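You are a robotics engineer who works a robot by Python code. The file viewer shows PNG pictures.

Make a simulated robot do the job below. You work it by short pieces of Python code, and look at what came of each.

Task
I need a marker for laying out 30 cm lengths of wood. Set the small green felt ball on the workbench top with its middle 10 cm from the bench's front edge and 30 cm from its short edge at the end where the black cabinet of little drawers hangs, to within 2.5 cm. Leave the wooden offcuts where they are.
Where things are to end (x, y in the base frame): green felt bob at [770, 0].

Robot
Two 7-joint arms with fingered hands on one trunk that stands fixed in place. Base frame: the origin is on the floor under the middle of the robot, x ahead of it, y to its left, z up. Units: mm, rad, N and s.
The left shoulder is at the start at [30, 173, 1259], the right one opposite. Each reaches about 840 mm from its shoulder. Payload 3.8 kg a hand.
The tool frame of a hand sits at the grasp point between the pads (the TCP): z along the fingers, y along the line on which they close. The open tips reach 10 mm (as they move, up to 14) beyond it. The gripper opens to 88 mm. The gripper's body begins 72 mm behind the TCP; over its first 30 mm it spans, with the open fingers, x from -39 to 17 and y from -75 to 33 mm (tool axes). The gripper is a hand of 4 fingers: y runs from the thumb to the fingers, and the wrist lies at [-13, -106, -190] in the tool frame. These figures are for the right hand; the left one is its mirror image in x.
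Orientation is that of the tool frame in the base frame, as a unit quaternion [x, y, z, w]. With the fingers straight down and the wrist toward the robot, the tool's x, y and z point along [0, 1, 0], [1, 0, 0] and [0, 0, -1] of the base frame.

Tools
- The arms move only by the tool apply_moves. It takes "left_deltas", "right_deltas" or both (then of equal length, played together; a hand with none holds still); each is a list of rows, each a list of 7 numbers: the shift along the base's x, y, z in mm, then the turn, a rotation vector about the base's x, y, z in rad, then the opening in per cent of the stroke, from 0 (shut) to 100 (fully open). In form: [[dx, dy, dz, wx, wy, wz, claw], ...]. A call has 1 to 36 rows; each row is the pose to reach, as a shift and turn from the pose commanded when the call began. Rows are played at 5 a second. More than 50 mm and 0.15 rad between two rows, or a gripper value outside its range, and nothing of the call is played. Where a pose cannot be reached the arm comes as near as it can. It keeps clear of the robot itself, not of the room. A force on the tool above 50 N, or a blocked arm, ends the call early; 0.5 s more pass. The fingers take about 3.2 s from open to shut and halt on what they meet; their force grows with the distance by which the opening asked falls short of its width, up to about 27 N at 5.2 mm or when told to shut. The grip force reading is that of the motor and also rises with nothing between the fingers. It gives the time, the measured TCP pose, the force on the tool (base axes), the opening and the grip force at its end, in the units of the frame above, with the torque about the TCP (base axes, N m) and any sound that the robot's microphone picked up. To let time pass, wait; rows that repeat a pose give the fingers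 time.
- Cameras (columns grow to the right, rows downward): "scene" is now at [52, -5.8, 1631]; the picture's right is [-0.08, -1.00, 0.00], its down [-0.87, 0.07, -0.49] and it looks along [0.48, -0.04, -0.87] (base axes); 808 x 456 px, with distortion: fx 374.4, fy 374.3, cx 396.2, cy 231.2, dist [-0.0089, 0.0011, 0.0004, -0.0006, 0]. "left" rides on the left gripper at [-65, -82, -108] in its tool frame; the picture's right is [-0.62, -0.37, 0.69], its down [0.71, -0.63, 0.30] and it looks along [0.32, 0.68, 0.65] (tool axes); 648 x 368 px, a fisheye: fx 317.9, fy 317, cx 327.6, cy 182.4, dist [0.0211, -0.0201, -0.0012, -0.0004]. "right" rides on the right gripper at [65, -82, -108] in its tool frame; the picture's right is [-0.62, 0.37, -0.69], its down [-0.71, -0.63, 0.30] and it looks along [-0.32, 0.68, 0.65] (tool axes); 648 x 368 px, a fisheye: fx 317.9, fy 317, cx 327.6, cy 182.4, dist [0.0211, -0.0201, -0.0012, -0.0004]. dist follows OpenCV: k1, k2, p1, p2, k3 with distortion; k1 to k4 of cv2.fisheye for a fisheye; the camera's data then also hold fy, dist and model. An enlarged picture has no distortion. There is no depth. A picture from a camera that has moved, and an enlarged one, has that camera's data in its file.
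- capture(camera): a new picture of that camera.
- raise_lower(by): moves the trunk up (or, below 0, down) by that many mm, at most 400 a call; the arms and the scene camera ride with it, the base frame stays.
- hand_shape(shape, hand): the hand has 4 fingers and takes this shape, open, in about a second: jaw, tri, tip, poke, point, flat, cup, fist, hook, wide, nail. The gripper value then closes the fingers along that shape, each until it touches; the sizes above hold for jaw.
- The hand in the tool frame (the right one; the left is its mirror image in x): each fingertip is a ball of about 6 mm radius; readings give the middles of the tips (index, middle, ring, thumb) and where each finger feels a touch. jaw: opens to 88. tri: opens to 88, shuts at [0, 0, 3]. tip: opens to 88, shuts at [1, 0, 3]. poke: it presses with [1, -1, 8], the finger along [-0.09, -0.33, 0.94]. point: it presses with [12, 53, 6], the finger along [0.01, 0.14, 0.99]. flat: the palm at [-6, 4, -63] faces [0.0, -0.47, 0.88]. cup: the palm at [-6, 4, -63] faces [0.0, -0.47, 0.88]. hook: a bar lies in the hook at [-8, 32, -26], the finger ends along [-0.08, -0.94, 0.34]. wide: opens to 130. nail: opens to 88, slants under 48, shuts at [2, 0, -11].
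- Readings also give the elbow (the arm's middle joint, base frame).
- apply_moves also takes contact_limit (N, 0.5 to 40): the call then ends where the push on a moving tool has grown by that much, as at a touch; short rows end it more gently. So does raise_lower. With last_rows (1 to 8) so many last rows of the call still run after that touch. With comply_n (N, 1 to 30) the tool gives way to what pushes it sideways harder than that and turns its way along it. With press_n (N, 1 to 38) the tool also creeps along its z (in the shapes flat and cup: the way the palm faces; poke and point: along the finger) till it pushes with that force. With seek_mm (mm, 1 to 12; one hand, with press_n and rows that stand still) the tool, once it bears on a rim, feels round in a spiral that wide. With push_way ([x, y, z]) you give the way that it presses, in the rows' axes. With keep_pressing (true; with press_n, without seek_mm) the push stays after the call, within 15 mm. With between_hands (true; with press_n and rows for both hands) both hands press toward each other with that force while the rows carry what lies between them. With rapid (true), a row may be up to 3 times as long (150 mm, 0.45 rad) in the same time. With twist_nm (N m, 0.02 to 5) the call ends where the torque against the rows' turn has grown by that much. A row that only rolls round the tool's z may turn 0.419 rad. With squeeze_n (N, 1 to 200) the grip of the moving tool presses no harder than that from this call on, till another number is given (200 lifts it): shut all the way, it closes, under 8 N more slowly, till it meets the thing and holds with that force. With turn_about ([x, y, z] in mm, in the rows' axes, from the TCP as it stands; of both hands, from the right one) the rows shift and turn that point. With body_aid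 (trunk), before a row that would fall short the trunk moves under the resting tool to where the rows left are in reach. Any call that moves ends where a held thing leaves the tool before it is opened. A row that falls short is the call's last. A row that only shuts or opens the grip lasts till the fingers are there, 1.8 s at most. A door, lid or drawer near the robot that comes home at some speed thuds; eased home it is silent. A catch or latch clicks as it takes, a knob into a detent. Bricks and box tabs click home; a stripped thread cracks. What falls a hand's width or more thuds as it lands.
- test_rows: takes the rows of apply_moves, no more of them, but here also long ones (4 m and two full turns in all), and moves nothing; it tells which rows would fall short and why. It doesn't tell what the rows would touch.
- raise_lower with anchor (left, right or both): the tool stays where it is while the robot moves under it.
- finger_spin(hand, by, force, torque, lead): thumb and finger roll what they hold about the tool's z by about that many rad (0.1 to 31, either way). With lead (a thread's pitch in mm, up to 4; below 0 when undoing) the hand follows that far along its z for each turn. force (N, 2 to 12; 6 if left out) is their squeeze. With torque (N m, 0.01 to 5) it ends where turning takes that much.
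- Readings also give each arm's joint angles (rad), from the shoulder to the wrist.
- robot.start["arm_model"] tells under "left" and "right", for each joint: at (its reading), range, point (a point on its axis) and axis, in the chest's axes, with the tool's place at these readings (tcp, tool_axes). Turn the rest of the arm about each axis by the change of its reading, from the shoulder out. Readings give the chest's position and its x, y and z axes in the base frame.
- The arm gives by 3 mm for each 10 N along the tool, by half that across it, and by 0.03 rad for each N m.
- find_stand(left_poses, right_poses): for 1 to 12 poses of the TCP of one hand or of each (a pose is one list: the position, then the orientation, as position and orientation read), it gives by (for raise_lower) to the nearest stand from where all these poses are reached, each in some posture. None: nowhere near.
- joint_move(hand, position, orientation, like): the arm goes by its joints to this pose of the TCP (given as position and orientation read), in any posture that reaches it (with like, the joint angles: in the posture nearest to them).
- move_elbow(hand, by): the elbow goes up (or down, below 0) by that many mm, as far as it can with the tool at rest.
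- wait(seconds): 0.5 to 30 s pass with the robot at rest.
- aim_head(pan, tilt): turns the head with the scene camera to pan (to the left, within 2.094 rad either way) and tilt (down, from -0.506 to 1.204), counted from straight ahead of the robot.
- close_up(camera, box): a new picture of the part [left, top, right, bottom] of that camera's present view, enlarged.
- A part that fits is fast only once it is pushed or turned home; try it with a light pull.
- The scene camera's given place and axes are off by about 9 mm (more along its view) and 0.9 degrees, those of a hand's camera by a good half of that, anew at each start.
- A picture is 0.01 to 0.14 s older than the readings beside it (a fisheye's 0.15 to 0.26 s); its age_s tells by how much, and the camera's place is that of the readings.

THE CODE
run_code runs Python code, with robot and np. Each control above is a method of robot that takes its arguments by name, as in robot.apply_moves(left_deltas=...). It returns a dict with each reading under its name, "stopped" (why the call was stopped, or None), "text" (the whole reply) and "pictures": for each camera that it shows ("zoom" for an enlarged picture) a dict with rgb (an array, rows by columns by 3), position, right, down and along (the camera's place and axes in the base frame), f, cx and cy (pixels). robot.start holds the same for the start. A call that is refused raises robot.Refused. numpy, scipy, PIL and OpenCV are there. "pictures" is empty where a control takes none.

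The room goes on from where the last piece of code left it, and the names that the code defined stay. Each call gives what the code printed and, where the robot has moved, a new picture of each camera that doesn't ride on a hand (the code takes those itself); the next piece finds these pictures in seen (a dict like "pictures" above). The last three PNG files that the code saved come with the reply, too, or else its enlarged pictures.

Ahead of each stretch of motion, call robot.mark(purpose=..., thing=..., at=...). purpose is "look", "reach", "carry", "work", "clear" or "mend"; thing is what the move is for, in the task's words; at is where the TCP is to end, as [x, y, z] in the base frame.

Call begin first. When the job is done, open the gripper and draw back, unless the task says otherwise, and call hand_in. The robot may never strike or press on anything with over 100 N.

Request:
begin()

```text
The code runs in /workdir/runs/start0.
clock: 0.0
left_position: [482.8, 260.0, 943.5]
left_orientation: [0.707, 0.707, 0.0, 0.0]
left_ft_force: [1.0, 0.0, -0.8]
left_wrist_torque: [0.02, -0.04, -0.02]
left_grip_width: 87.4
left_grasp_force: 0.0
left_shape: jaw
left_fingertips: [[-4.2, 48.5, 1.1], [8.5, 50.3, 2.0], [22.5, 50.2, -0.1], [0.9, -50.7, 1.0]]
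left_joint angles: [0.155, 0.841, -0.262, 2.056, -0.188, -0.468, -0.178]
left_elbow: [285.5, 287.5, 1420.3]
right_position: [525.2, -276.5, 1031.6]
right_orientation: [0.707, 0.708, 0.0, 0.0]
right_ft_force: [-0.3, -0.4, 0.2]
right_wrist_torque: [0.01, 0.0, -0.02]
right_grip_width: 87.7
right_grasp_force: 0.1
right_shape: jaw
right_fingertips: [[4.7, 49.2, 2.7], [-8.9, 50.0, 3.8], [-22.7, 50.0, 0.2], [0.2, -49.3, 1.0]]
right_joint angles: [0.056, 0.658, -0.309, 1.946, -0.365, -0.166, 0.031]
right_elbow: [252.7, -277.4, 1471.2]
trunk travel left (down, up): [-266.0, 324.0]
chest position: [0.7, 0.6, 1258.1]
chest axes: [[1.0, 0.0, -0.0003], [0.0, 1.0, 0.0], [0.0003, 0.0, 1.0]]
head pan, tilt: [-0.082, 1.065]
at 0 s; pictures: scene
```

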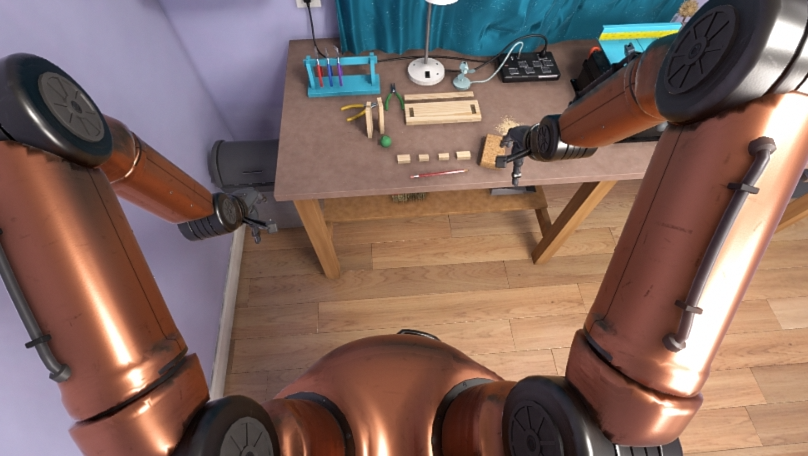

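```python
from PIL import Image
print(robot.start.keys())
p=robot.start['pictures']['scene']
print({k:v for k,v in p.items() if k!='rgb'})
Image.fromarray(p['rgb']).resize((1616,912),Image.LANCZOS).save('s0.png')
z=robot.close_up(camera='scene',box=[260,20,560,220])
z1=z['pictures']['zoom']
print(z['text']); print({k:v for k,v in z1.items() if k!='rgb'})
Image.fromarray(z1['rgb']).save('z1.png')
z=robot.close_up(camera='scene',box=[330,90,470,200])
z2=z['pictures']['zoom']
print({k:v for k,v in z2.items() if k!='rgb'})
Image.fromarray(z2['rgb']).save('z2.png')
print(robot.start['arm_model'])
```

```text
dict_keys(['stopped', 'text', 'clock', 'left_position', 'left_orientation', 'left_ft_force', 'left_wrist_torque', 'left_grip_width', 'left_grasp_force', 'left_shape', 'left_fingertips', 'left_joint angles', 'left_elbow', 'right_position', 'right_orientation', 'right_ft_force', 'right_wrist_torque', 'right_grip_width', 'right_grasp_force', 'right_shape', 'right_fingertips', 'right_joint angles', 'right_elbow', 'trunk travel left (down, up)', 'chest position', 'chest axes', 'head pan, tilt', 'pictures', 'arm_model'])
{'position': array([  52. ,   -5.8, 1631. ]), 'right': array([-0.0819, -0.9966,  0.    ]), 'down': array([-0.8715,  0.0716, -0.4851]), 'along': array([ 0.4835, -0.0398, -0.8745]), 'f': 374.4, 'cx': 396.2, 'cy': 231.2, 'fy': 374.3, 'dist': array([-0.0089,  0.0011,  0.0004, -0.0006,  0.    ]), 'model': 'radial', 'age_s': 0.053}
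2.26 times; it has an f, cx and cy of its own
{'position': array([  52. ,   -5.8, 1631. ]), 'right': array([-0.0819, -0.9966,  0.    ]), 'down': array([-0.8715,  0.0716, -0.4851]), 'along': array([ 0.4835, -0.0398, -0.8745]), 'f': 847.1, 'cx': 372.1, 'cy': 480.5, 'age_s': 0.053}
{'position': array([  52. ,   -5.8, 1631. ]), 'right': array([-0.0819, -0.9966,  0.    ]), 'down': array([-0.8715,  0.0716, -0.4851]), 'along': array([ 0.4835, -0.0398, -0.8745]), 'f': 1544.9, 'cx': 387.9, 'cy': 584.1, 'age_s': 0.053}
{'left': {'at': [0.15621, 0.84195, -0.2625, 2.05582, -0.1885, -0.46775, -0.1775], 'range': [[-2.25147, 2.25147], [-1.46608, 2.05949], [-2.56563, 2.56563], [0.03491, 2.56563], [-2.86234, 2.86234], [-2.00713, 2.00713], [-3.00197, 3.00197]], 'point': [[29.6, 119.2, -148.3], [29.6, 173.4, 0.3], [100.9, 206.1, 57.0], [288.2, 285.3, 160.9], [338.7, 289.8, 72.7], [375.7, 273.6, -125.6], [417.8, 273.6, -181.5]], 'axis': [[-0.0003, 0.3429, 0.9394], [-0.1554, 0.9279, -0.3388], [-0.7367, -0.3373, -0.5861], [-0.3209, 0.9373, -0.1362], [-0.183, 0.0797, 0.9799], [-0.141, 0.9843, -0.1064], [-0.6021, 0.0001, 0.7984]], 'slides': [False, False, False, False, False, False, False], 'tcp': [481.7, 261.0, -315.3], 'tool_axes': [[0.0, 1.0, 0.0], [1.0, 0.0, 0.0003], [0.0003, -0.0001, -1.0]]}, 'right': {'at': [0.0555, 0.65834, -0.3091, 1.94534, -0.3639, -0.1665, 0.03054], 'range': [[-2.25147, 2.25147], [-1.46608, 2.05949], [-2.56563, 2.56563], [0.03491, 2.56563], [-2.86234, 2.86234], [-2.00713, 2.00713], [-3.00197, 3.00197]], 'point': [[29.6, -119.2, -148.3], [29.6, -173.4, 0.3], [88.7, -202.8, 71.0], [252.6, -275.6, 212.5], [326.2, -287.7, 143.6], [419.6, -288.7, -36.0], [461.8, -288.7, -91.9]], 'axis': [[0.0003, 0.3429, -0.9394], [0.0553, 0.9379, 0.3424], [0.6106, -0.3031, 0.7317], [0.293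, 0.9448, 0.1469], [0.4614, -0.0051, -0.8872], [-0.0243, 0.9995, -0.0184], [0.6021, -0.0001, -0.7984]], 'slides': [False, False, False, False, False, False, False], 'tcp': [525.6, -276.2, -225.7], 'tool_axes': [[0.0001, 1.0, 0.0], [1.0, -0.0001, 0.0004], [0.0004, 0.0, -1.0]]}}
at 0 s; pictures: s0.png, z1.png, z2.png
```

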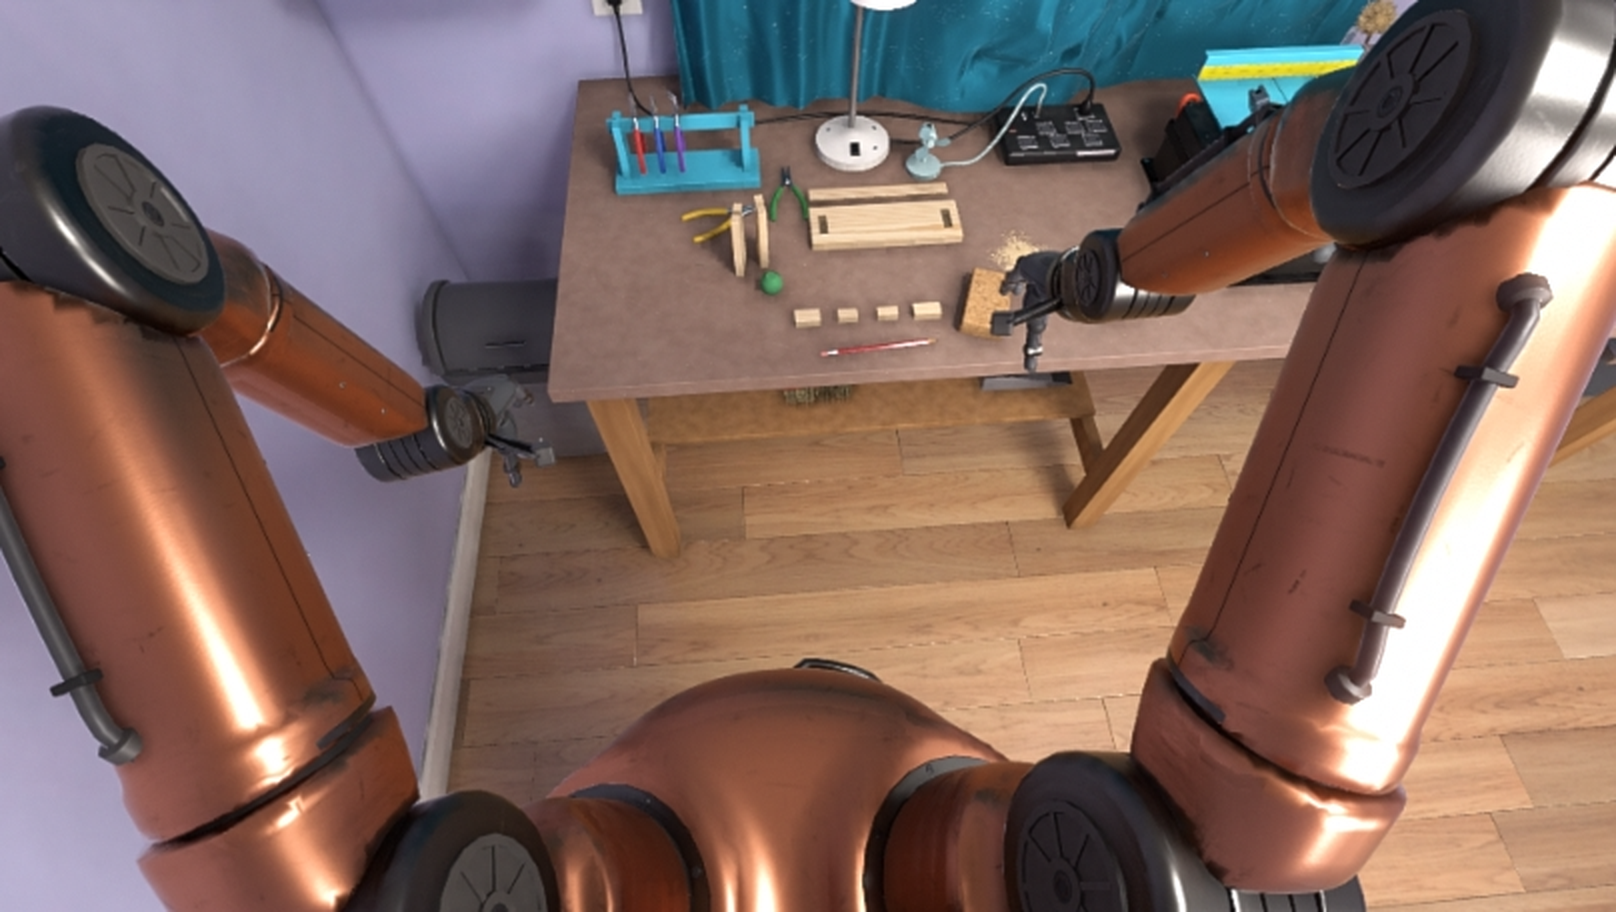

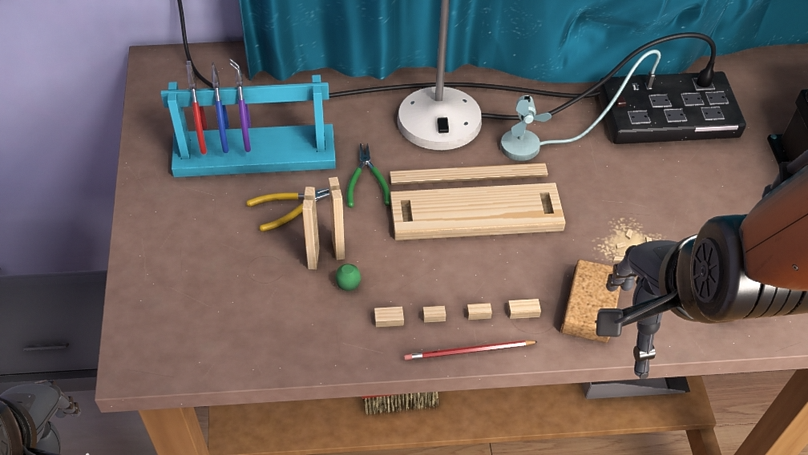

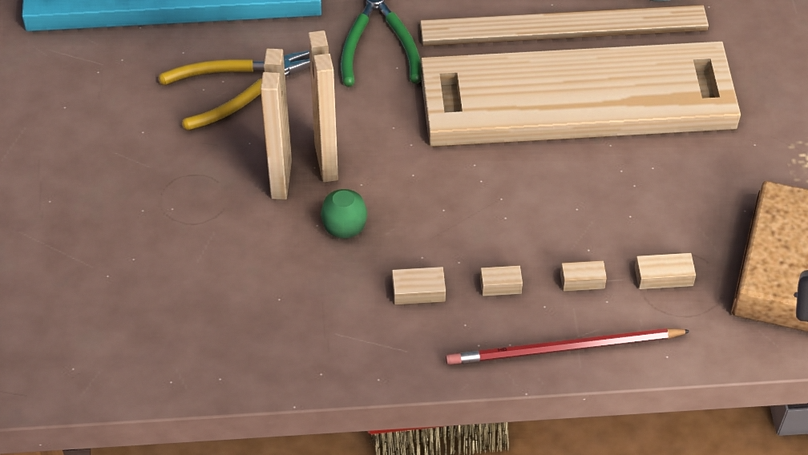

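```python
import cv2
def ray(p,u,v):
    K=np.array([[p['f'],0,p['cx']],[0,p.get('fy',p['f']),p['cy']],[0,0,1.]])
    pt=np.array([[[u,v]]],float)
    if p.get('model')=='radial': xy=cv2.undistortPoints(pt,K,np.array(p['dist']))[0,0]
    elif p.get('model'): xy=cv2.fisheye.undistortPoints(pt,K,np.array(p['dist']))[0,0]
    else: xy=np.array([(u-p['cx'])/p['f'],(v-p['cy'])/p['f']])
    d=xy[0]*np.array(p['right'])+xy[1]*np.array(p['down'])+np.array(p['along'])
    return np.array(p['position']),d/np.linalg.norm(d)
def onz(p,u,v,z):
    o,d=ray(p,u,v); return o+d*(z-o[2])/d[2]
for h in (700,750,800,850,900):
    print(h,'FL',onz(z1,96,401,h).round(),'BL',onz(z1,130,46,h).round(),'Fr',onz(z1,800,360,h).round(),'ball',onz(z2,344,213,h+15).round())
for c in ('left','right'):
    r=robot.capture(camera=c); q=r['pictures'][c]; globals()['c0'+c]=q
    print({k:v for k,v in q.items() if k!='rgb'})
    Image.fromarray(q['rgb']).resize((1296,736),Image.LANCZOS).save(c+'.png')
```

```text
700 FL [717. 307. 700.] BL [1471.  304.  700.] Fr [ 706. -645.  700.] ball [892. -40. 715.]
750 FL [681. 290. 750.] BL [1395.  288.  750.] Fr [ 671. -611.  750.] ball [846. -39. 765.]
800 FL [645. 273. 800.] BL [1319.  271.  800.] Fr [ 636. -577.  800.] ball [800. -37. 815.]
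850 FL [610. 256. 850.] BL [1243.  254.  850.] Fr [ 601. -542.  850.] ball [755. -35. 865.]
900 FL [574. 240. 900.] BL [1166.  238.  900.] Fr [ 566. -508.  900.] ball [709. -33. 915.]
{'position': array([ 400.2,  195.5, 1052.1]), 'right': array([-0.3684, -0.621 , -0.6918]), 'down': array([-0.6305,  0.7137, -0.305 ]), 'along': array([ 0.6833,  0.3238, -0.6545]), 'f': 317.9, 'cx': 327.6, 'cy': 182.4, 'fy': 317.0, 'dist': array([ 0.0211, -0.0201, -0.0012, -0.0004]), 'model': 'fisheye', 'age_s': 0.252}
{'position': array([ 443. , -209.3, 1140.9]), 'right': array([ 0.3699, -0.6204,  0.6916]), 'down': array([-0.6296, -0.7148, -0.3044]), 'along': array([ 0.6832, -0.3227, -0.6551]), 'f': 317.9, 'cx': 327.6, 'cy': 182.4, 'fy': 317.0, 'dist': array([ 0.0211, -0.0201, -0.0012, -0.0004]), 'model': 'fisheye', 'age_s': 0.22}
at 0 s; pictures: left.png, right.png
```

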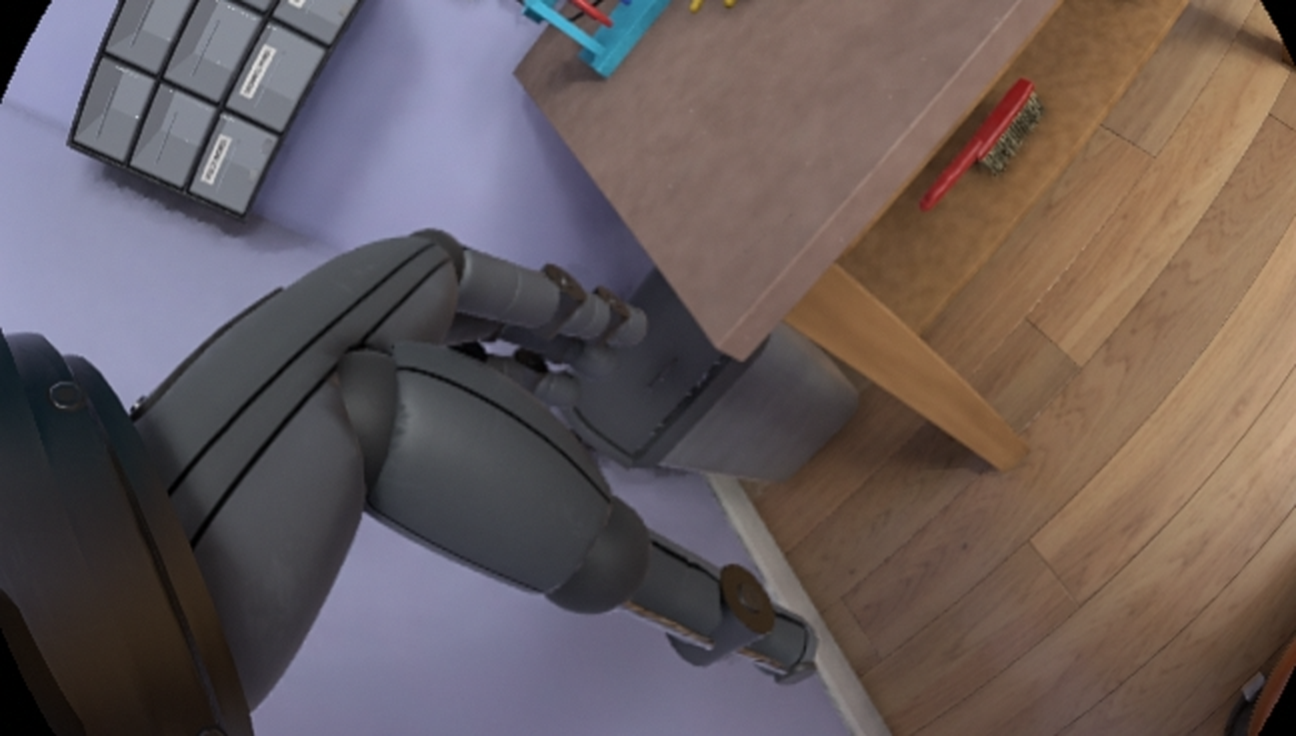

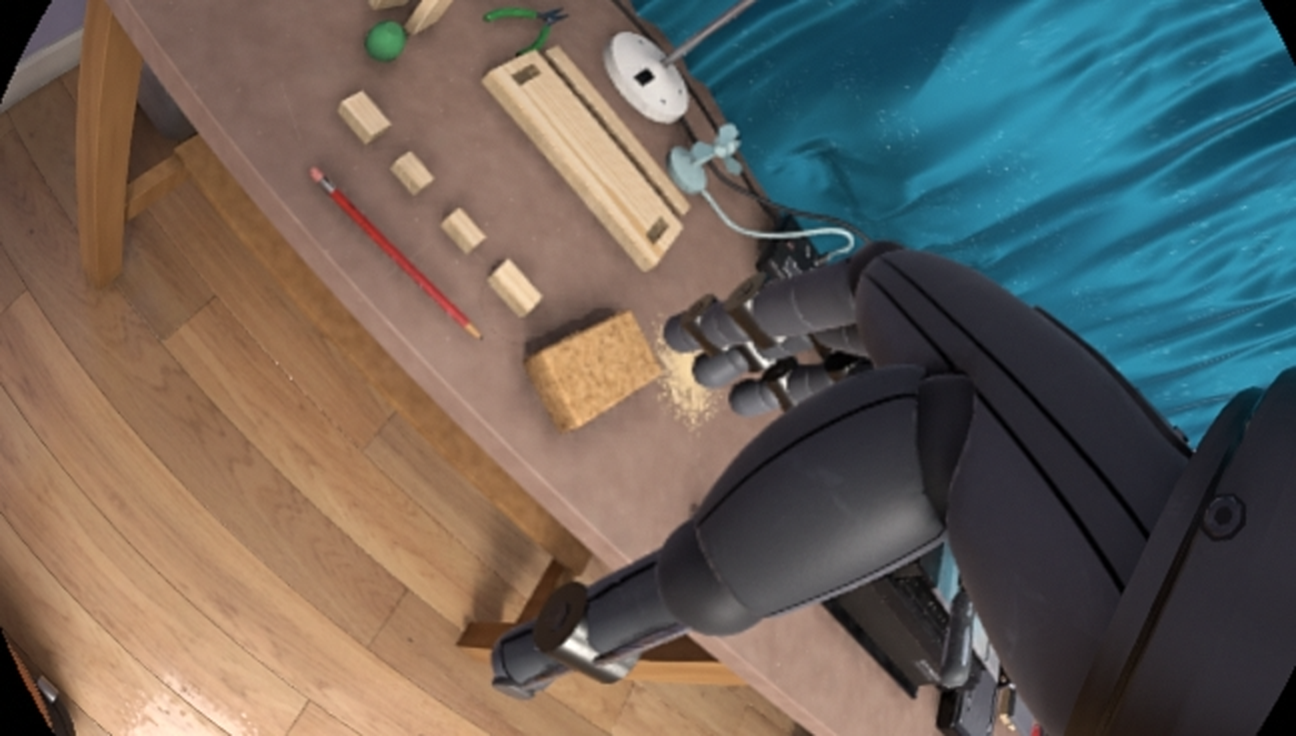

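```python
def zoom(cam,box,name):
    q=robot.close_up(camera=cam,box=box)['pictures']['zoom']
    Image.fromarray(q['rgb']).save(name+'.png'); return q
za=zoom('left',[320,135,420,195],'za')
zb=zoom('scene',[250,165,330,215],'zb')
zc=zoom('right',[135,0,275,105],'zc')
print(za['rgb'].shape,zb['rgb'].shape,zc['rgb'].shape)
```

```text
(648, 648, 3) (455, 808, 3) (648, 648, 3)
at 0 s; pictures: za.png, zb.png, zc.png
```

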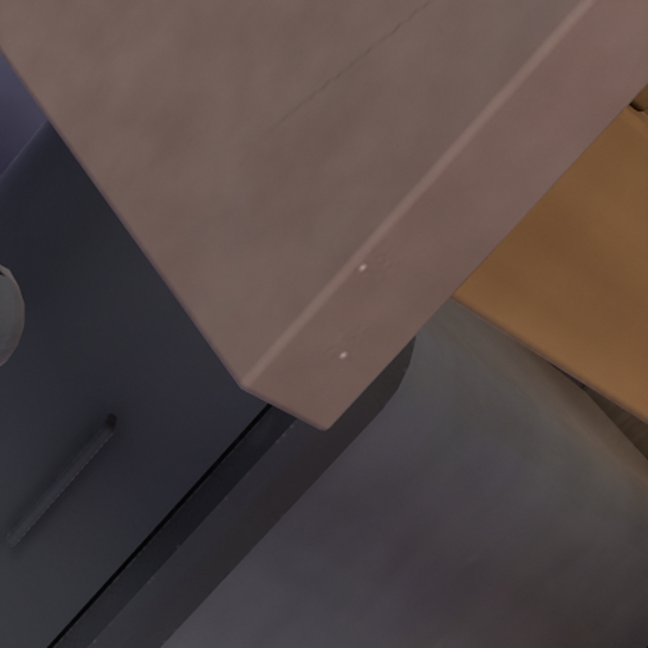

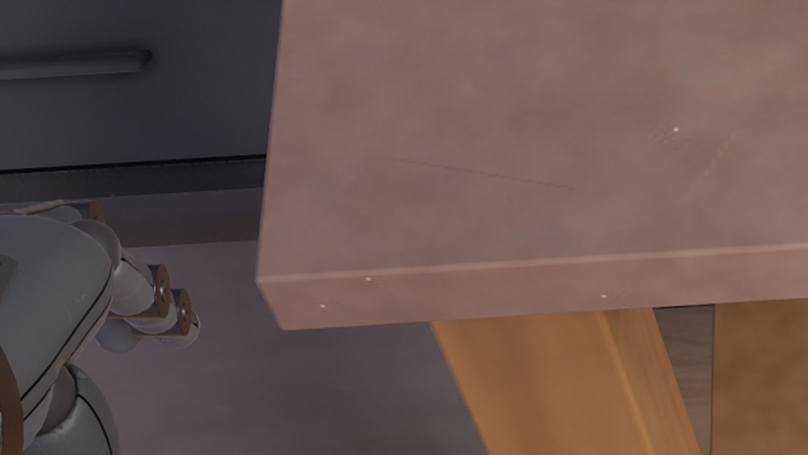

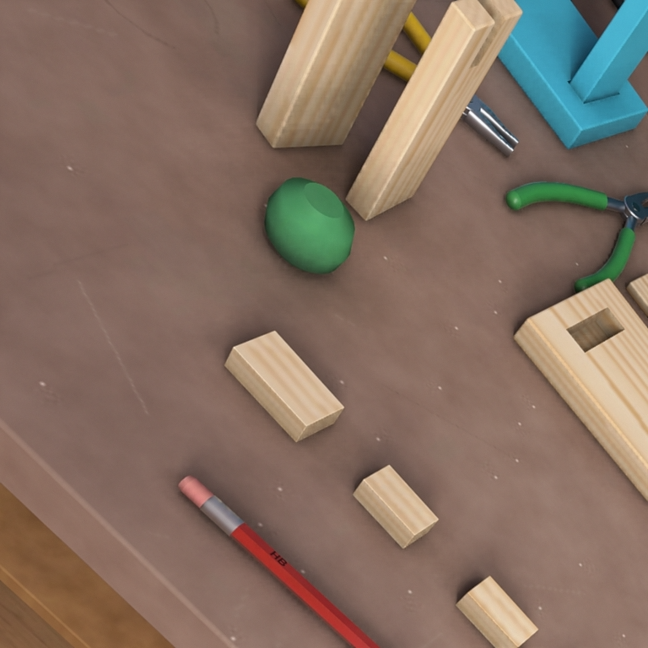

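```python
def tri(*obs):
    A=np.zeros((3,3));b=np.zeros(3);rs=[]
    for p,u,v in obs:
        o,d=ray(p,u,v);M=np.eye(3)-np.outer(d,d);A+=M;b+=M@o;rs.append((o,M))
    x=np.linalg.solve(A,b);return x.round(1),[round(float(np.linalg.norm(M@(x-o))),1) for o,M in rs]
print('corner',tri((za,243,386),(zb,256,279)))
print('corner low',tri((za,324,430),(zb,281,329)))
print('speck',tri((za,362,267),(zb,368,279)))
print('BL',tri((c0left,513/2,72/2),(z1,130,46)))
print('ball',tri((zc,309,226),(z2,344,213)))
print('ball top',tri((zc,323,199),(z2,343,198)))
print('eraser',tri((zc,184,482),(z2,448,359)))
print('pencil tip',tri((c0right,481/2,338/2),(z2,689,331)))
print('board2 foot',tri((zc,367,220),(z2,338,180)))
print('board1 foot',tri((zc,274,148),(z2,286,198)))
zd=zoom('scene',[340,90,430,175],'zd')
print({k:v for k,v in zd.items() if k!='rgb'})
```

```text
corner (array([695.9, 301.1, 732.8]), [3.6, 3.6])
corner low (array([708. , 306.5, 687.3]), [3.4, 3.4])
speck (array([698.3, 266. , 726.5]), [2.5, 2.5])
BL (array([1406.2,  295.9,  744.7]), [6.3, 6.3])
ball (array([811.2, -36.7, 800.2]), [2.1, 2.1])
ball top (array([811.8, -36.4, 814.7]), [2.1, 2.1])
eraser (array([683.7, -98.5, 794.1]), [0.5, 0.5])
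pencil tip (array([ 666.4, -252.8,  831.8]), [0.7, 0.7])
board2 foot (array([855.5, -35. , 787.3]), [1.8, 1.8])
board1 foot (array([843. ,   3.7, 784.7]), [2.2, 2.2])
{'position': array([  52. ,   -5.8, 1631. ]), 'right': array([-0.0819, -0.9966,  0.    ]), 'down': array([-0.8715,  0.0716, -0.4851]), 'along': array([ 0.4835, -0.0398, -0.8745]), 'f': 1998.8, 'cx': 463.5, 'cy': 755.3, 'age_s': 0.053}
at 0 s; pictures: zd.png
```

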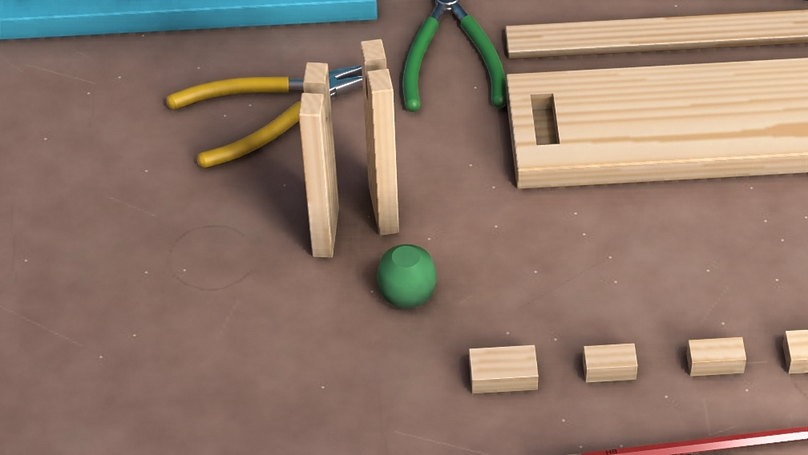

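```python
from scipy.spatial.transform import Rotation as Rot
def proj(p,X):
    X=np.atleast_2d(np.array(X,float))-np.array(p['position'])
    c=X@np.array([p['right'],p['down'],p['along']]).T
    x,y=c[:,0]/c[:,2],c[:,1]/c[:,2]
    if p.get('model')=='radial':
        k1,k2,p1,p2,k3=p['dist'];r2=x*x+y*y;s=1+k1*r2+k2*r2**2+k3*r2**3
        x,y=x*s+2*p1*x*y+p2*(r2+2*x*x),y*s+p1*(r2+2*y*y)+2*p2*x*y
    elif p.get('model'):
        k=p['dist'];r=np.hypot(c[:,0],c[:,1]);t=np.arctan2(r,c[:,2]);td=t*(1+k[0]*t**2+k[1]*t**4+k[2]*t**6+k[3]*t**8)
        x,y=c[:,0]*td/r,c[:,1]*td/r
    return np.c_[x*p['f']+p['cx'],y*p.get('fy',p['f'])+p['cy']]
def tips(r,h):
    return Rot.from_quat(r[h+'_orientation']).apply(np.array(r[h+'_fingertips']))+np.array(r[h+'_position'])
def draw(p,X,name,rad=6):
    im=p['rgb'].copy()
    for x,(u,v) in zip(np.atleast_2d(X),proj(p,X)):
        d=(x-p['position'])@p['along']
        cv2.circle(im,(int(round(u)),int(round(v))),max(2,int(rad*p['f']/d)),(255,255,0),1)
    Image.fromarray(im).save(name+'.png')
ze=zoom('scene',[475,120,565,195],'ze'); draw(ze,tips(robot.start,'right'),'ze'); print(proj(ze,tips(robot.start,'right')))
zf=zoom('scene',[225,185,305,250],'zf'); draw(zf,tips(robot.start,'left'),'zf'); print(proj(zf,tips(robot.start,'left')))
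S0=robot.start['pictures']['scene']
def ortho(p,z,xr,yr,res):
    xs=np.arange(xr[1],xr[0],-res);ys=np.arange(yr[1],yr[0],-res)
    G=np.stack(np.meshgrid(xs,ys,indexing='ij'),-1).reshape(-1,2)
    uv=proj(p,np.c_[G,np.full(len(G),z)]).reshape(len(xs),len(ys),2).astype(np.float32)
    return cv2.remap(p['rgb'],uv[...,0],uv[...,1],cv2.INTER_CUBIC)
Image.fromarray(np.vstack([ortho(q,0,(400,1150),(-1100,500),1.5) for q in (S0,c0left,c0right)])).save('floor.png')
```

```text
[[290.52872781 152.21395191]
 [327.54463208 150.16823489]
 [369.1885762  140.55820711]
 [371.33928213 376.36705436]]
[[368.46948778 117.11845395]
 [329.12721077 116.69927184]
 [281.74824906 116.3101837 ]
 [319.35489331 397.46630698]]
at 0 s; pictures: ze.png, zf.png, floor.png
```

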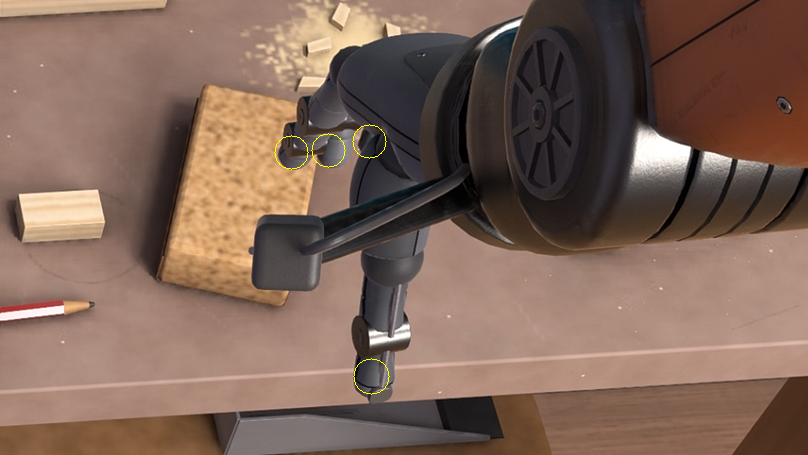

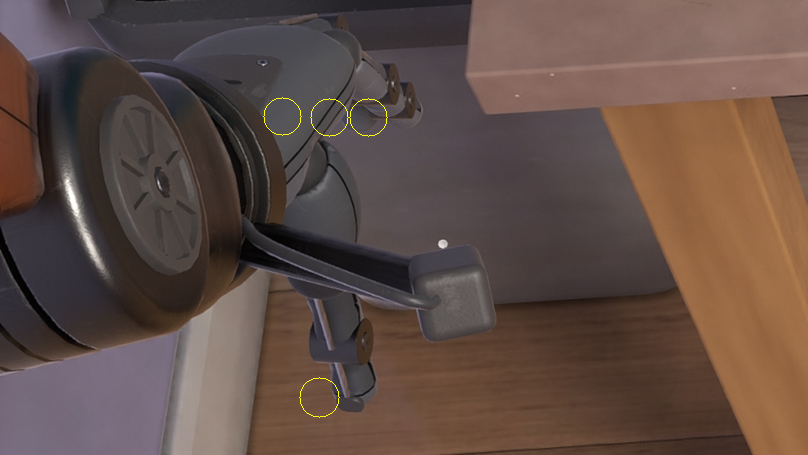

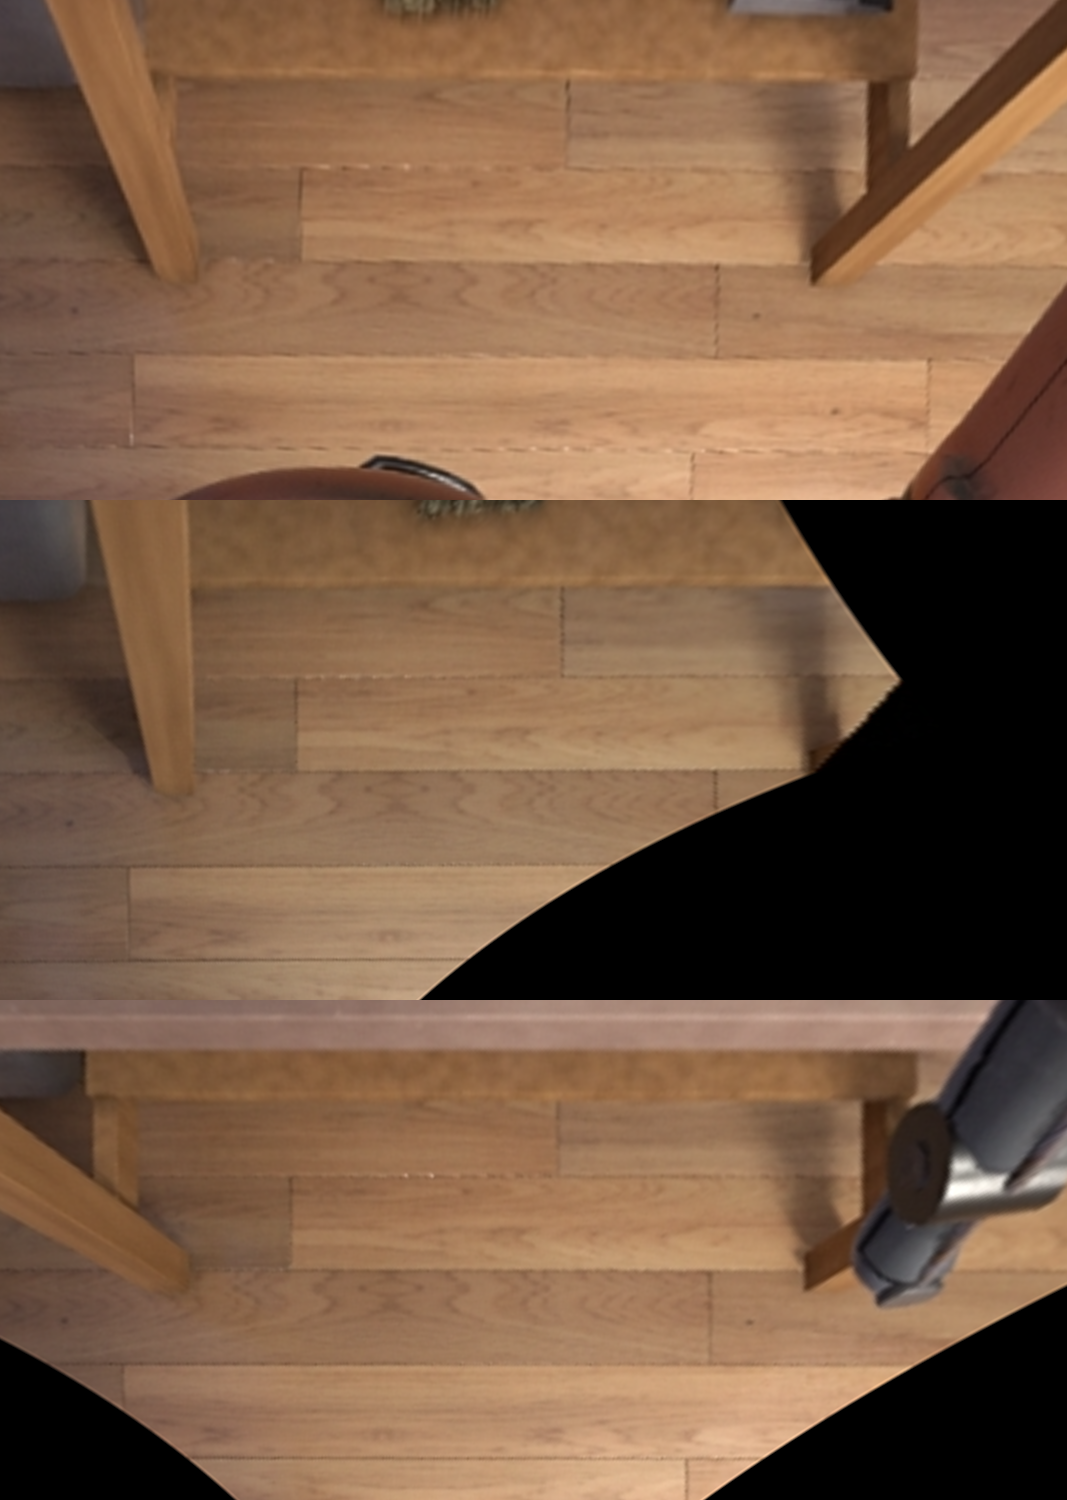

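```python
from scipy.optimize import least_squares
ref={'s':S0,'l':c0left,'r':c0right}
def axes(p): return np.array([p['right'],p['down'],p['along']]).T
# mount frames: for scene = camera axes, for hands = tool axes
M0={'s':axes(S0),'l':Rot.from_quat(robot.start['left_orientation']).as_matrix(),'r':Rot.from_quat(robot.start['right_orientation']).as_matrix()}
def corr(p,M,e):
    q=dict(p);R=Rot.from_rotvec(M@e[3:6]).as_matrix()
    q['position']=np.array(p['position'])+M@e[:3]
    for k in('right','down','along'):q[k]=R@np.array(p[k])
    return q
obs=[];kind={};known={}
def add(n,k,*os):
    kind[n]=k
    for o in os:
        c,p,u,v,s=o[:5]; M=o[5] if len(o)>5 else M0[c]
        obs.append((n,c,p,u,v,s,M))
fl={'A':((302,169),(297,178),(291,177)),'B':((302,261),(296,270),(291,270)),'C':((568,170),(562,177),(558,177)),'D':((717,265),(716,271),(709,271)),'E':((133,354),(128,367),(123,364)),'F':((74,311),(69,324),(65,321)),'G':((756,316),None,(750,322)),'H':((716,357),None,(710,364)),'I':((693,453),None,(687,459)),'J':((132,447),(129,460),None)}
for n,t in fl.items():
    add(n,'floor',*[(c,ref[c],*proj(ref[c],[1150-1.5*a[1],500-1.5*a[0],0])[0],0.35) for c,a in zip('slr',t) if a])
add('corner','top',('l',za,243,385,3),('s',zb,256,278,3))
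add('cornerlow','free',('l',za,324,430,3),('s',zb,281,329,3))
add('sp1','free',('l',za,362,267,1.5),('s',zb,368,279,1.5))
add('sp2','free',('l',za,343,355,1.5),('s',zb,322,306,1.5))
add('BL','top',('l',c0left,513/2-.25,72/2-.25,.7),('s',z1,130,46,1))
add('balltop','free',('r',zc,323,199,1.5),('s',zd,405.5,256,1.5))
add('ball','free',('r',zc,309,226,1.5),('s',zd,407,276,1.5))
add('ptip','free',('r',c0right,481/2-.25,338/2-.25,.7),('s',z2,689,331,1.5))
add('b2foot','top',('r',zc,367,220,1.5),('s',zd,399,233,1.5))
add('b1foot','top',('r',zc,274,148,1.5),('s',zd,332,256,1.5))
add('b2top','free',('r',zc,476,32,2),('s',zd,392,91,2))
add('o1FRb','top',('r',zc,297,442,1.5),('s',zd,538,390,1.5))
add('o1FLb','top',('r',zc,225,365,1.5),('s',zd,473,393,1.5))
add('o1BLt','free',('r',zc,275,331,1.5),('s',zd,469,348,1.5))
add('o1BRt','free',('r',zc,344,407,1.5),('s',zd,535,345,1.5))
add('sp3','top',('r',zc,42,384,1.5),('s',zd,323,387,1.5))
tr,tl=tips(robot.start,'right'),tips(robot.start,'left')
for n,X,p_,u,v in (('ri',tr[0],ze,293,152),('rm',tr[1],ze,329,151),('rt',tr[3],ze,374,379),('li',tl[0],zf,405,110),('lt',tl[3],zf,355,386)):
    known[n]=X; add(n,'known',('s',p_,u,v,5))
def solve():
    names=[n for n in kind if kind[n]!='known']
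    X0=[tri(*[(o[2],o[3],o[4]) for o in obs if o[0]==n])[0] for n in names]
    def un(x): return {c:x[6*i:6*i+6]*[1,1,1,1e-3,1e-3,1e-3] for i,c in enumerate('slr')},x[18],{**known,**{n:x[19+3*i:22+3*i] for i,n in enumerate(names)}}
    def res(x):
        E,h,P=un(x);r=[]
        for n,c,p,u,v,s,M in obs: r+=list((proj(corr(p,M,E[c]),P[n])[0]-[u,v])/s)
        for n in names:
            if kind[n]=='floor':r.append(P[n][2]/1)
            if kind[n]=='top':r.append((P[n][2]-h)/.7)
        r+=list(E['s']/[6,6,10,.01,.01,.01])
        for c in 'lr': r+=list(E[c]/[3.5,3.5,3.5,.006,.006,.006])
        return np.array(r)
    s=least_squares(res,np.r_[np.zeros(18),760,np.ravel(X0)])
    C=np.linalg.inv(s.jac.T@s.jac);sd=np.sqrt(np.diag(C))
    E,h,P=un(s.x);print('rms',np.sqrt(np.mean(s.fun**2)),'max',np.abs(s.fun).max(),'h',h,sd[18])
    for c in E:print(c,E[c].round(4))
    for i,n in enumerate(names):
        if kind[n]!='floor':print(n,P[n].round(1),sd[19+3*i:22+3*i].round(1))
    return E,h,P
np.set_printoptions(suppress=True)
E,H,P=solve()
```

```text
rms 6.159265480545574 max 40.07637977750354 h 752.7399231724132 3.23014445486797
s [ 15.9413 -14.9182 -15.5635  -0.0221  -0.0226  -0.0029]
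l [ 4.9523 -4.8643  0.317   0.0037  0.0154  0.0066]
r [13.1842 16.6237 -0.7479  0.0261  0.0041  0.0121]
corner [673.3 305.7 752.8] [2.7 1.8 3.3]
cornerlow [670.4 305.7 727. ] [ 7.5  3.8 10.1]
sp1 [669.3 269.9 753.6] [4.3 2.2 5.8]
sp2 [669.4 288.4 739.9] [4.9 2.6 6.8]
BL [1372.8  304.6  752.8] [6.9 3.2 3.3]
balltop [816.  -27.2 807.6] [3.4 1.4 3.5]
ball [815.4 -27.3 792.6] [3.4 1.4 3.7]
ptip [ 661.  -240.8  839.9] [ 8.6  3.1 12.2]
b2foot [882.8 -18.1 754.7] [3.3 1.5 3.3]
b1foot [867.6  21.9 754.8] [3.2 1.5 3.3]
b2top [864.5 -25.9 879. ] [3.8 1.5 3.3]
o1FRb [762.  -87.  754.9] [2.7 1.3 3.3]
o1FLb [762.3 -50.3 755.2] [2.7 1.3 3.3]
o1BLt [762.2 -57.9 794. ] [3.3 1.3 3.9]
o1BRt [756.1 -93.4 800.3] [3.6 1.3 4.2]
sp3 [732.6  -6.6 743.9] [2.5 1.3 3.3]
at 0 s; pictures: none, as the robot has not moved
```

```python
def resid():
    for n,c,p,u,v,s,M in obs:
        r=(proj(corr(p,M,E[c]),P[n])[0]-[u,v])/s
        if np.abs(r).max()>2: print(n,c,r.round(1))
resid()
print({k:v for k,v in zc.items() if k!='rgb'})
Image.fromarray(np.hstack([ortho(q,755,(650,1000),(-200,100),.5) for q in (z2,zc)])).save('top.png')
```

```text
E r [-1.3  3. ]
F s [ 0.8 -2.3]
F r [-2.4  1.5]
H s [-0.3  2.2]
balltop s [ 0.6 -3.1]
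ball r [-2.1  1.3]
ball s [ 0.5 -3.4]
ptip r [-1.8  5.9]
ptip s [-4.1 -6.3]
b2foot r [-1.1  6.7]
b2foot s [-6.9 -3.6]
b1foot r [-0.8  6.1]
b1foot s [-6.8 -2.9]
o1FRb r [0.1 9. ]
o1FRb s [-10.7  -4.9]
o1FLb r [-0.1  8.8]
o1FLb s [-10.9  -4.6]
o1BLt r [-2.7  2.2]
o1BLt s [ 0.1 -5. ]
o1BRt r [-2.8  2.2]
o1BRt s [ 0.1 -5. ]
sp3 r [ 11.7 -40.1]
sp3 s [39.8 39.5]
{'position': array([ 443. , -209.3, 1140.9]), 'right': array([ 0.3699, -0.6204,  0.6916]), 'down': array([-0.6296, -0.7148, -0.3044]), 'along': array([ 0.6832, -0.3227, -0.6551]), 'f': 1036.0, 'cx': 824.2, 'cy': 845.3, 'age_s': 0.22}
at 0 s; pictures: top.png
```

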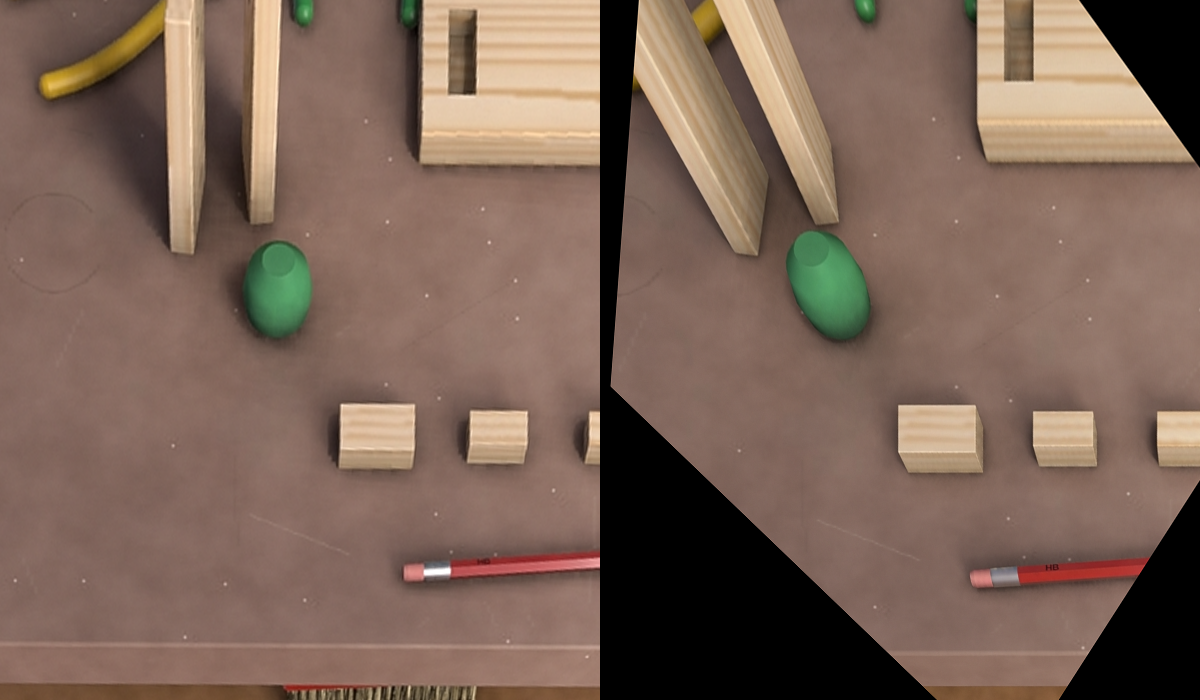

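```python
obs=[o for o in obs if o[0]!='sp3'];kind.pop('sp3')
for i,(a,b) in enumerate([((366,121),(334,119)),((390,159),(358.5,158)),((483,209),(453.5,208)),((427,296),(397,296)),((517,319),(490,319)),((173,445.5),(139,451)),((436,514),(408,519)),((553,490),(528,494)),((305,600),(275,607)),((508,641),(483,648))]):
    add('k%d'%i,'top',*[(c,q,*proj(q,[1000-.5*t[1],100-.5*t[0],755])[0],1.) for c,q,t in (('s',z2,a),('r',zc,b))])
E,H,P=solve();resid()
```

```text
rms 0.3578351750572209 max 1.4477889936145363 h 765.2716125400956 2.8846700619043437
s [  1.7104  -3.1683 -14.4779  -0.007   -0.0076  -0.003 ]
l [ 3.578  -1.1647  0.5162 -0.0052  0.0042  0.0055]
r [-2.9363 -1.021   0.8884 -0.0018  0.0017  0.0018]
corner [668.8 297.6 765.3] [2.6 1.7 3. ]
cornerlow [664.8 296.7 742.1] [ 7.9  3.7 10.4]
sp1 [664.6 262.9 766.8] [4.4 2.1 5.8]
sp2 [664.2 280.3 754.2] [5.1 2.5 6.9]
BL [1370.5  297.   765.2] [6.6 3.1 2.9]
balltop [830.6 -29.5 795.6] [3.2 1.4 3.2]
ball [829.9 -29.8 780.1] [3.3 1.4 3.3]
ptip [ 697.3 -261.1  788.7] [ 7.8  2.8 10.4]
b2foot [877.7 -27.5 765.4] [3.1 1.4 2.9]
b1foot [862.1  12.1 765.2] [3.  1.4 2.9]
b2top [877.7 -27.8 873. ] [3.7 1.5 3.1]
o1FRb [755.2 -97.7 765.3] [2.6 1.3 3. ]
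o1FLb [755.5 -61.3 765.4] [2.6 1.2 2.9]
o1BLt [777.8 -61.1 776.5] [3.1 1.4 3.5]
o1BRt [776.  -97.8 778.2] [3.4 1.3 3.8]
k0 [927.6 -73.8 765.2] [3.3 1.5 3. ]
k1 [908.6 -85.7 765.2] [3.2 1.5 3. ]
k2 [ 883.8 -132.1  765.3] [3.1 1.5 3. ]
k3 [ 840.9 -104.5  765.3] [2.9 1.4 3. ]
k4 [ 829.6 -149.7  765.2] [2.9 1.4 3. ]
k5 [766.1  21.5 765.1] [2.6 1.3 2.9]
k6 [ 732.3 -109.7  765.3] [2.4 1.2 3. ]
k7 [ 744.4 -168.1  765.3] [2.5 1.4 3. ]
k8 [689.7 -44.8 765.2] [2.3 1.1 2.9]
k9 [ 669.4 -146.1  765.3] [2.2 1.2 3. ]
at 0 s; pictures: none, as the robot has not moved
```

```python
AM=robot.start['arm_model']
def fk(h,q,chest=np.zeros(3)):
    m=AM[h];R=np.eye(3);t=np.zeros(3);pts=[]
    for i in range(7):
        p_=np.array(m['point'][i]);a=np.array(m['axis'][i]);a=a/np.linalg.norm(a)
        pts.append(R@p_+t+chest)
        Ri=Rot.from_rotvec(a*(q[i]-m['at'][i])).as_matrix()
        t=t+R@(p_-Ri@p_);R=R@Ri
    return R@np.array(m['tcp'])+t+chest,R@np.array(m['tool_axes']).T,np.array(pts)
from scipy.optimize import minimize
for h in('left','right'):
    sh=np.array(AM[h]['point'][1])
    s=minimize(lambda q:-np.linalg.norm(fk(h,q)[0]-sh),AM[h]['at'],bounds=AM[h]['range']);print(h,-s.fun,s.x.round(2))
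R0=np.array([[0,1,0],[1,0,0],[0,0,-1.]]).T
def ori(yaw,pitch,roll):
    # yaw about base z, pitch: fingers forward, roll about tool y
    return Rot.from_euler('z',yaw,degrees=True).as_matrix()@Rot.from_euler('y',-pitch,degrees=True).as_matrix()@Rot.from_euler('x',roll,degrees=True).as_matrix()@R0
B=np.array([830,-30,781.])
for h in('right','left'):
  for a in [(0,0,0),(0,30,0),(0,45,0),(10 if h=='right' else -15,45,0),(-30,0,70),(30,0,-70),(60,0,-60),(-60,0,60),(-50,0,70),(70,0,-70)]:
    r=robot.find_stand(**{h+'_poses':[list(B)+list(Rot.from_matrix(ori(*a)).as_quat())]})
    print(h,a,r['text'][:200])
```

```text
left 841.9047791013712 [ 2.25  1.51 -0.7   0.23  2.14 -0.05  0.34]
right 841.7259698456993 [ 0.68  0.68 -0.5   0.23  1.14 -0.16  0.33]
right (0, 0, 0) by: None
right (0, 30, 0) by: None
right (0, 45, 0) by: None
right (10, 45, 0) by: None
right (-30, 0, 70) by: None
right (30, 0, -70) by: None
right (60, 0, -60) by: None
right (-60, 0, 60) by: None
right (-50, 0, 70) by: None
right (70, 0, -70) by: None
left (0, 0, 0) by: None
left (0, 30, 0) by: None
left (0, 45, 0) by: None
left (-15, 45, 0) by: None
left (-30, 0, 70) by: None
left (30, 0, -70) by: None
left (60, 0, -60) by: None
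left (-60, 0, 60) by: None
left (-50, 0, 70) by: None
left (70, 0, -70) by: None
at 0 s; pictures: scene
```

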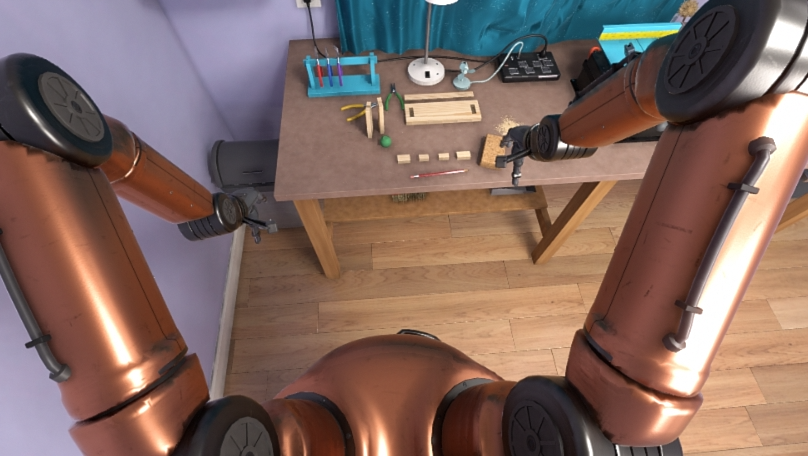

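```python
def fs(h,X,R):
    r=robot.find_stand(**{h+'_poses':[[float(a) for a in X]+list(Rot.from_matrix(R).as_quat())]});return r.get('by')
import time;t=time.time()
for a in [(0,0,0),(10,20,0),(10,45,0),(-20,0,70)]:
    print(a,[(x,fs('right',[x,-30,781],ori(*a))) for x in (700,740,770,790,810,820,830)])
print(time.time()-t)
cur=np.array(robot.start['right_position']);Rc=M0['r']
for a in [(0,0,0),(10,45,0)]:
    r=robot.test_rows(right_deltas=[list(B-cur)+list(Rot.from_matrix(ori(*a)@Rc.T).as_rotvec())+[60]]);print(r['text'])
```

```text
(0, 0, 0) [(700, -200.0), (740, None), (770, None), (790, None), (810, None), (820, None), (830, None)]
(10, 20, 0) [(700, -200.0), (740, -200.0), (770, None), (790, None), (810, None), (820, None), (830, None)]
(10, 45, 0) [(700, -200.0), (740, -200.0), (770, -200.0), (790, None), (810, None), (820, None), (830, None)]
(-20, 0, 70) [(700, -200.0), (740, -200.0), (770, None), (790, None), (810, None), (820, None), (830, None)]
1.4939167499542236
right hand would fall short: row 1 (row 1: the arm is stretched; short by 161.0 mm and 0.0 rad; no clear posture reaches the last pose from here; with body_aid the robot looks for a place from which the rows are in reach)
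right fingertips at the last pose, as now bent (base frame): [[880.0, -25.0, 780.0], [881.0, -39.0, 779.0], [881.0, -53.0, 782.0], [781.0, -30.0, 781.0]]
right hand would fall short: row 1 (row 1: joint 2 at its end (1 is at the shoulder); short by 114.0 mm and 0.192 rad; no clear posture reaches the last pose from here; with body_aid the robot looks for a place from which the rows are in reach)
right fingertips at the last pose, as now bent (base frame): [[865.0, -19.0, 815.0], [869.0, -32.0, 815.0], [870.0, -46.0, 818.0], [797.0, -36.0, 746.0]]
at 0 s; pictures: scene
```

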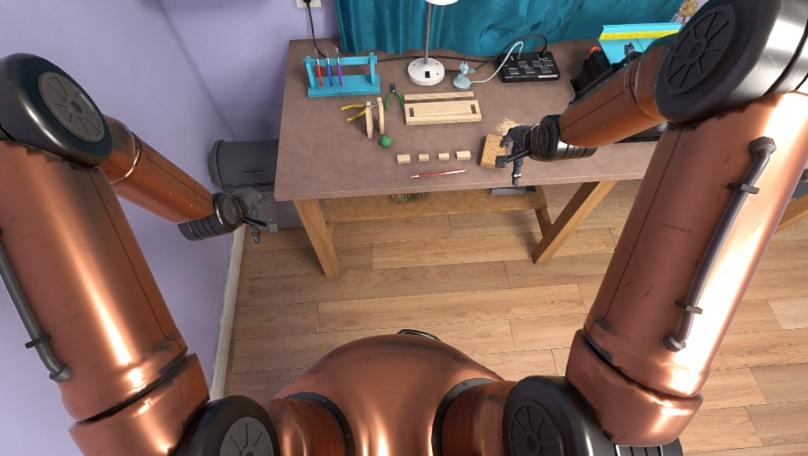

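```python
W=np.array([-13,-106,-190.])
sh=np.array([30.3,-172.8,1258.4])
d=(B-(sh-[0,0,266]));print(np.linalg.norm(d));d/=np.linalg.norm(d)
Rt=ori(10,45,0)
for L in (580,595,600,605,610,615,620,624,630,650):
    X=sh+d*L-Rt@W
    rv=Rot.from_matrix(Rt@Rc.T).as_rotvec()
    rows=[list((X-cur)*s)+list(rv*s)+[60] for s in list(np.linspace(0,1,16)[1:])+[1,1]]
    r=robot.test_rows(right_deltas=rows);print(L,X.round(),r['text'].split('\n')[0][:420])
print({k:v for k,v in r.items() if k not in('pictures','text')})
```

```text
839.4056766546198
580 [ 787.  -25. 1053.] every row is in reach
595 [ 801.  -22. 1049.] every row is in reach
600 [ 806.  -22. 1048.] every row is in reach
605 [ 811.  -21. 1047.] every row is in reach
610 [ 815.  -20. 1045.] every row is in reach
615 [ 820.  -19. 1044.] every row is in reach
620 [ 825.  -18. 1043.] every row is in reach
624 [ 829.  -17. 1042.] every row is in reach
630 [ 834.  -16. 1040.] right hand would fall short: row 15, 16, 17 (row 15: the arm is stretched; short by 8.0 mm and 0.017 rad; the last pose is in reach with the trunk moved by -50.0 mm; with body_aid the robot looks for a place from which the rows are in reach)
650 [ 853.  -13. 1035.] right hand would fall short: row 15, 16, 17 (row 15: the arm is stretched; short by 31.0 mm and 0.052 rad; no clear posture reaches the last pose from here; with body_aid the robot looks for a place from which the rows are in reach)
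{'stopped': None, 'right hand would fall short': 'row 15, 16, 17 (row 15: the arm is stretched; short by 31.0 mm and 0.052 rad; no clear posture reaches the last pose from here; with body_aid the robot looks for a place from which the rows are in reach)', 'right fingertips at the last pose, as now bent (base frame)': [[889.0, -2.0, 1070.0], [893.0, -15.0, 1070.0], [893.0, -29.0, 1072.0], [820.0, -19.0, 1000.0]]}
at 0 s; pictures: scene
```

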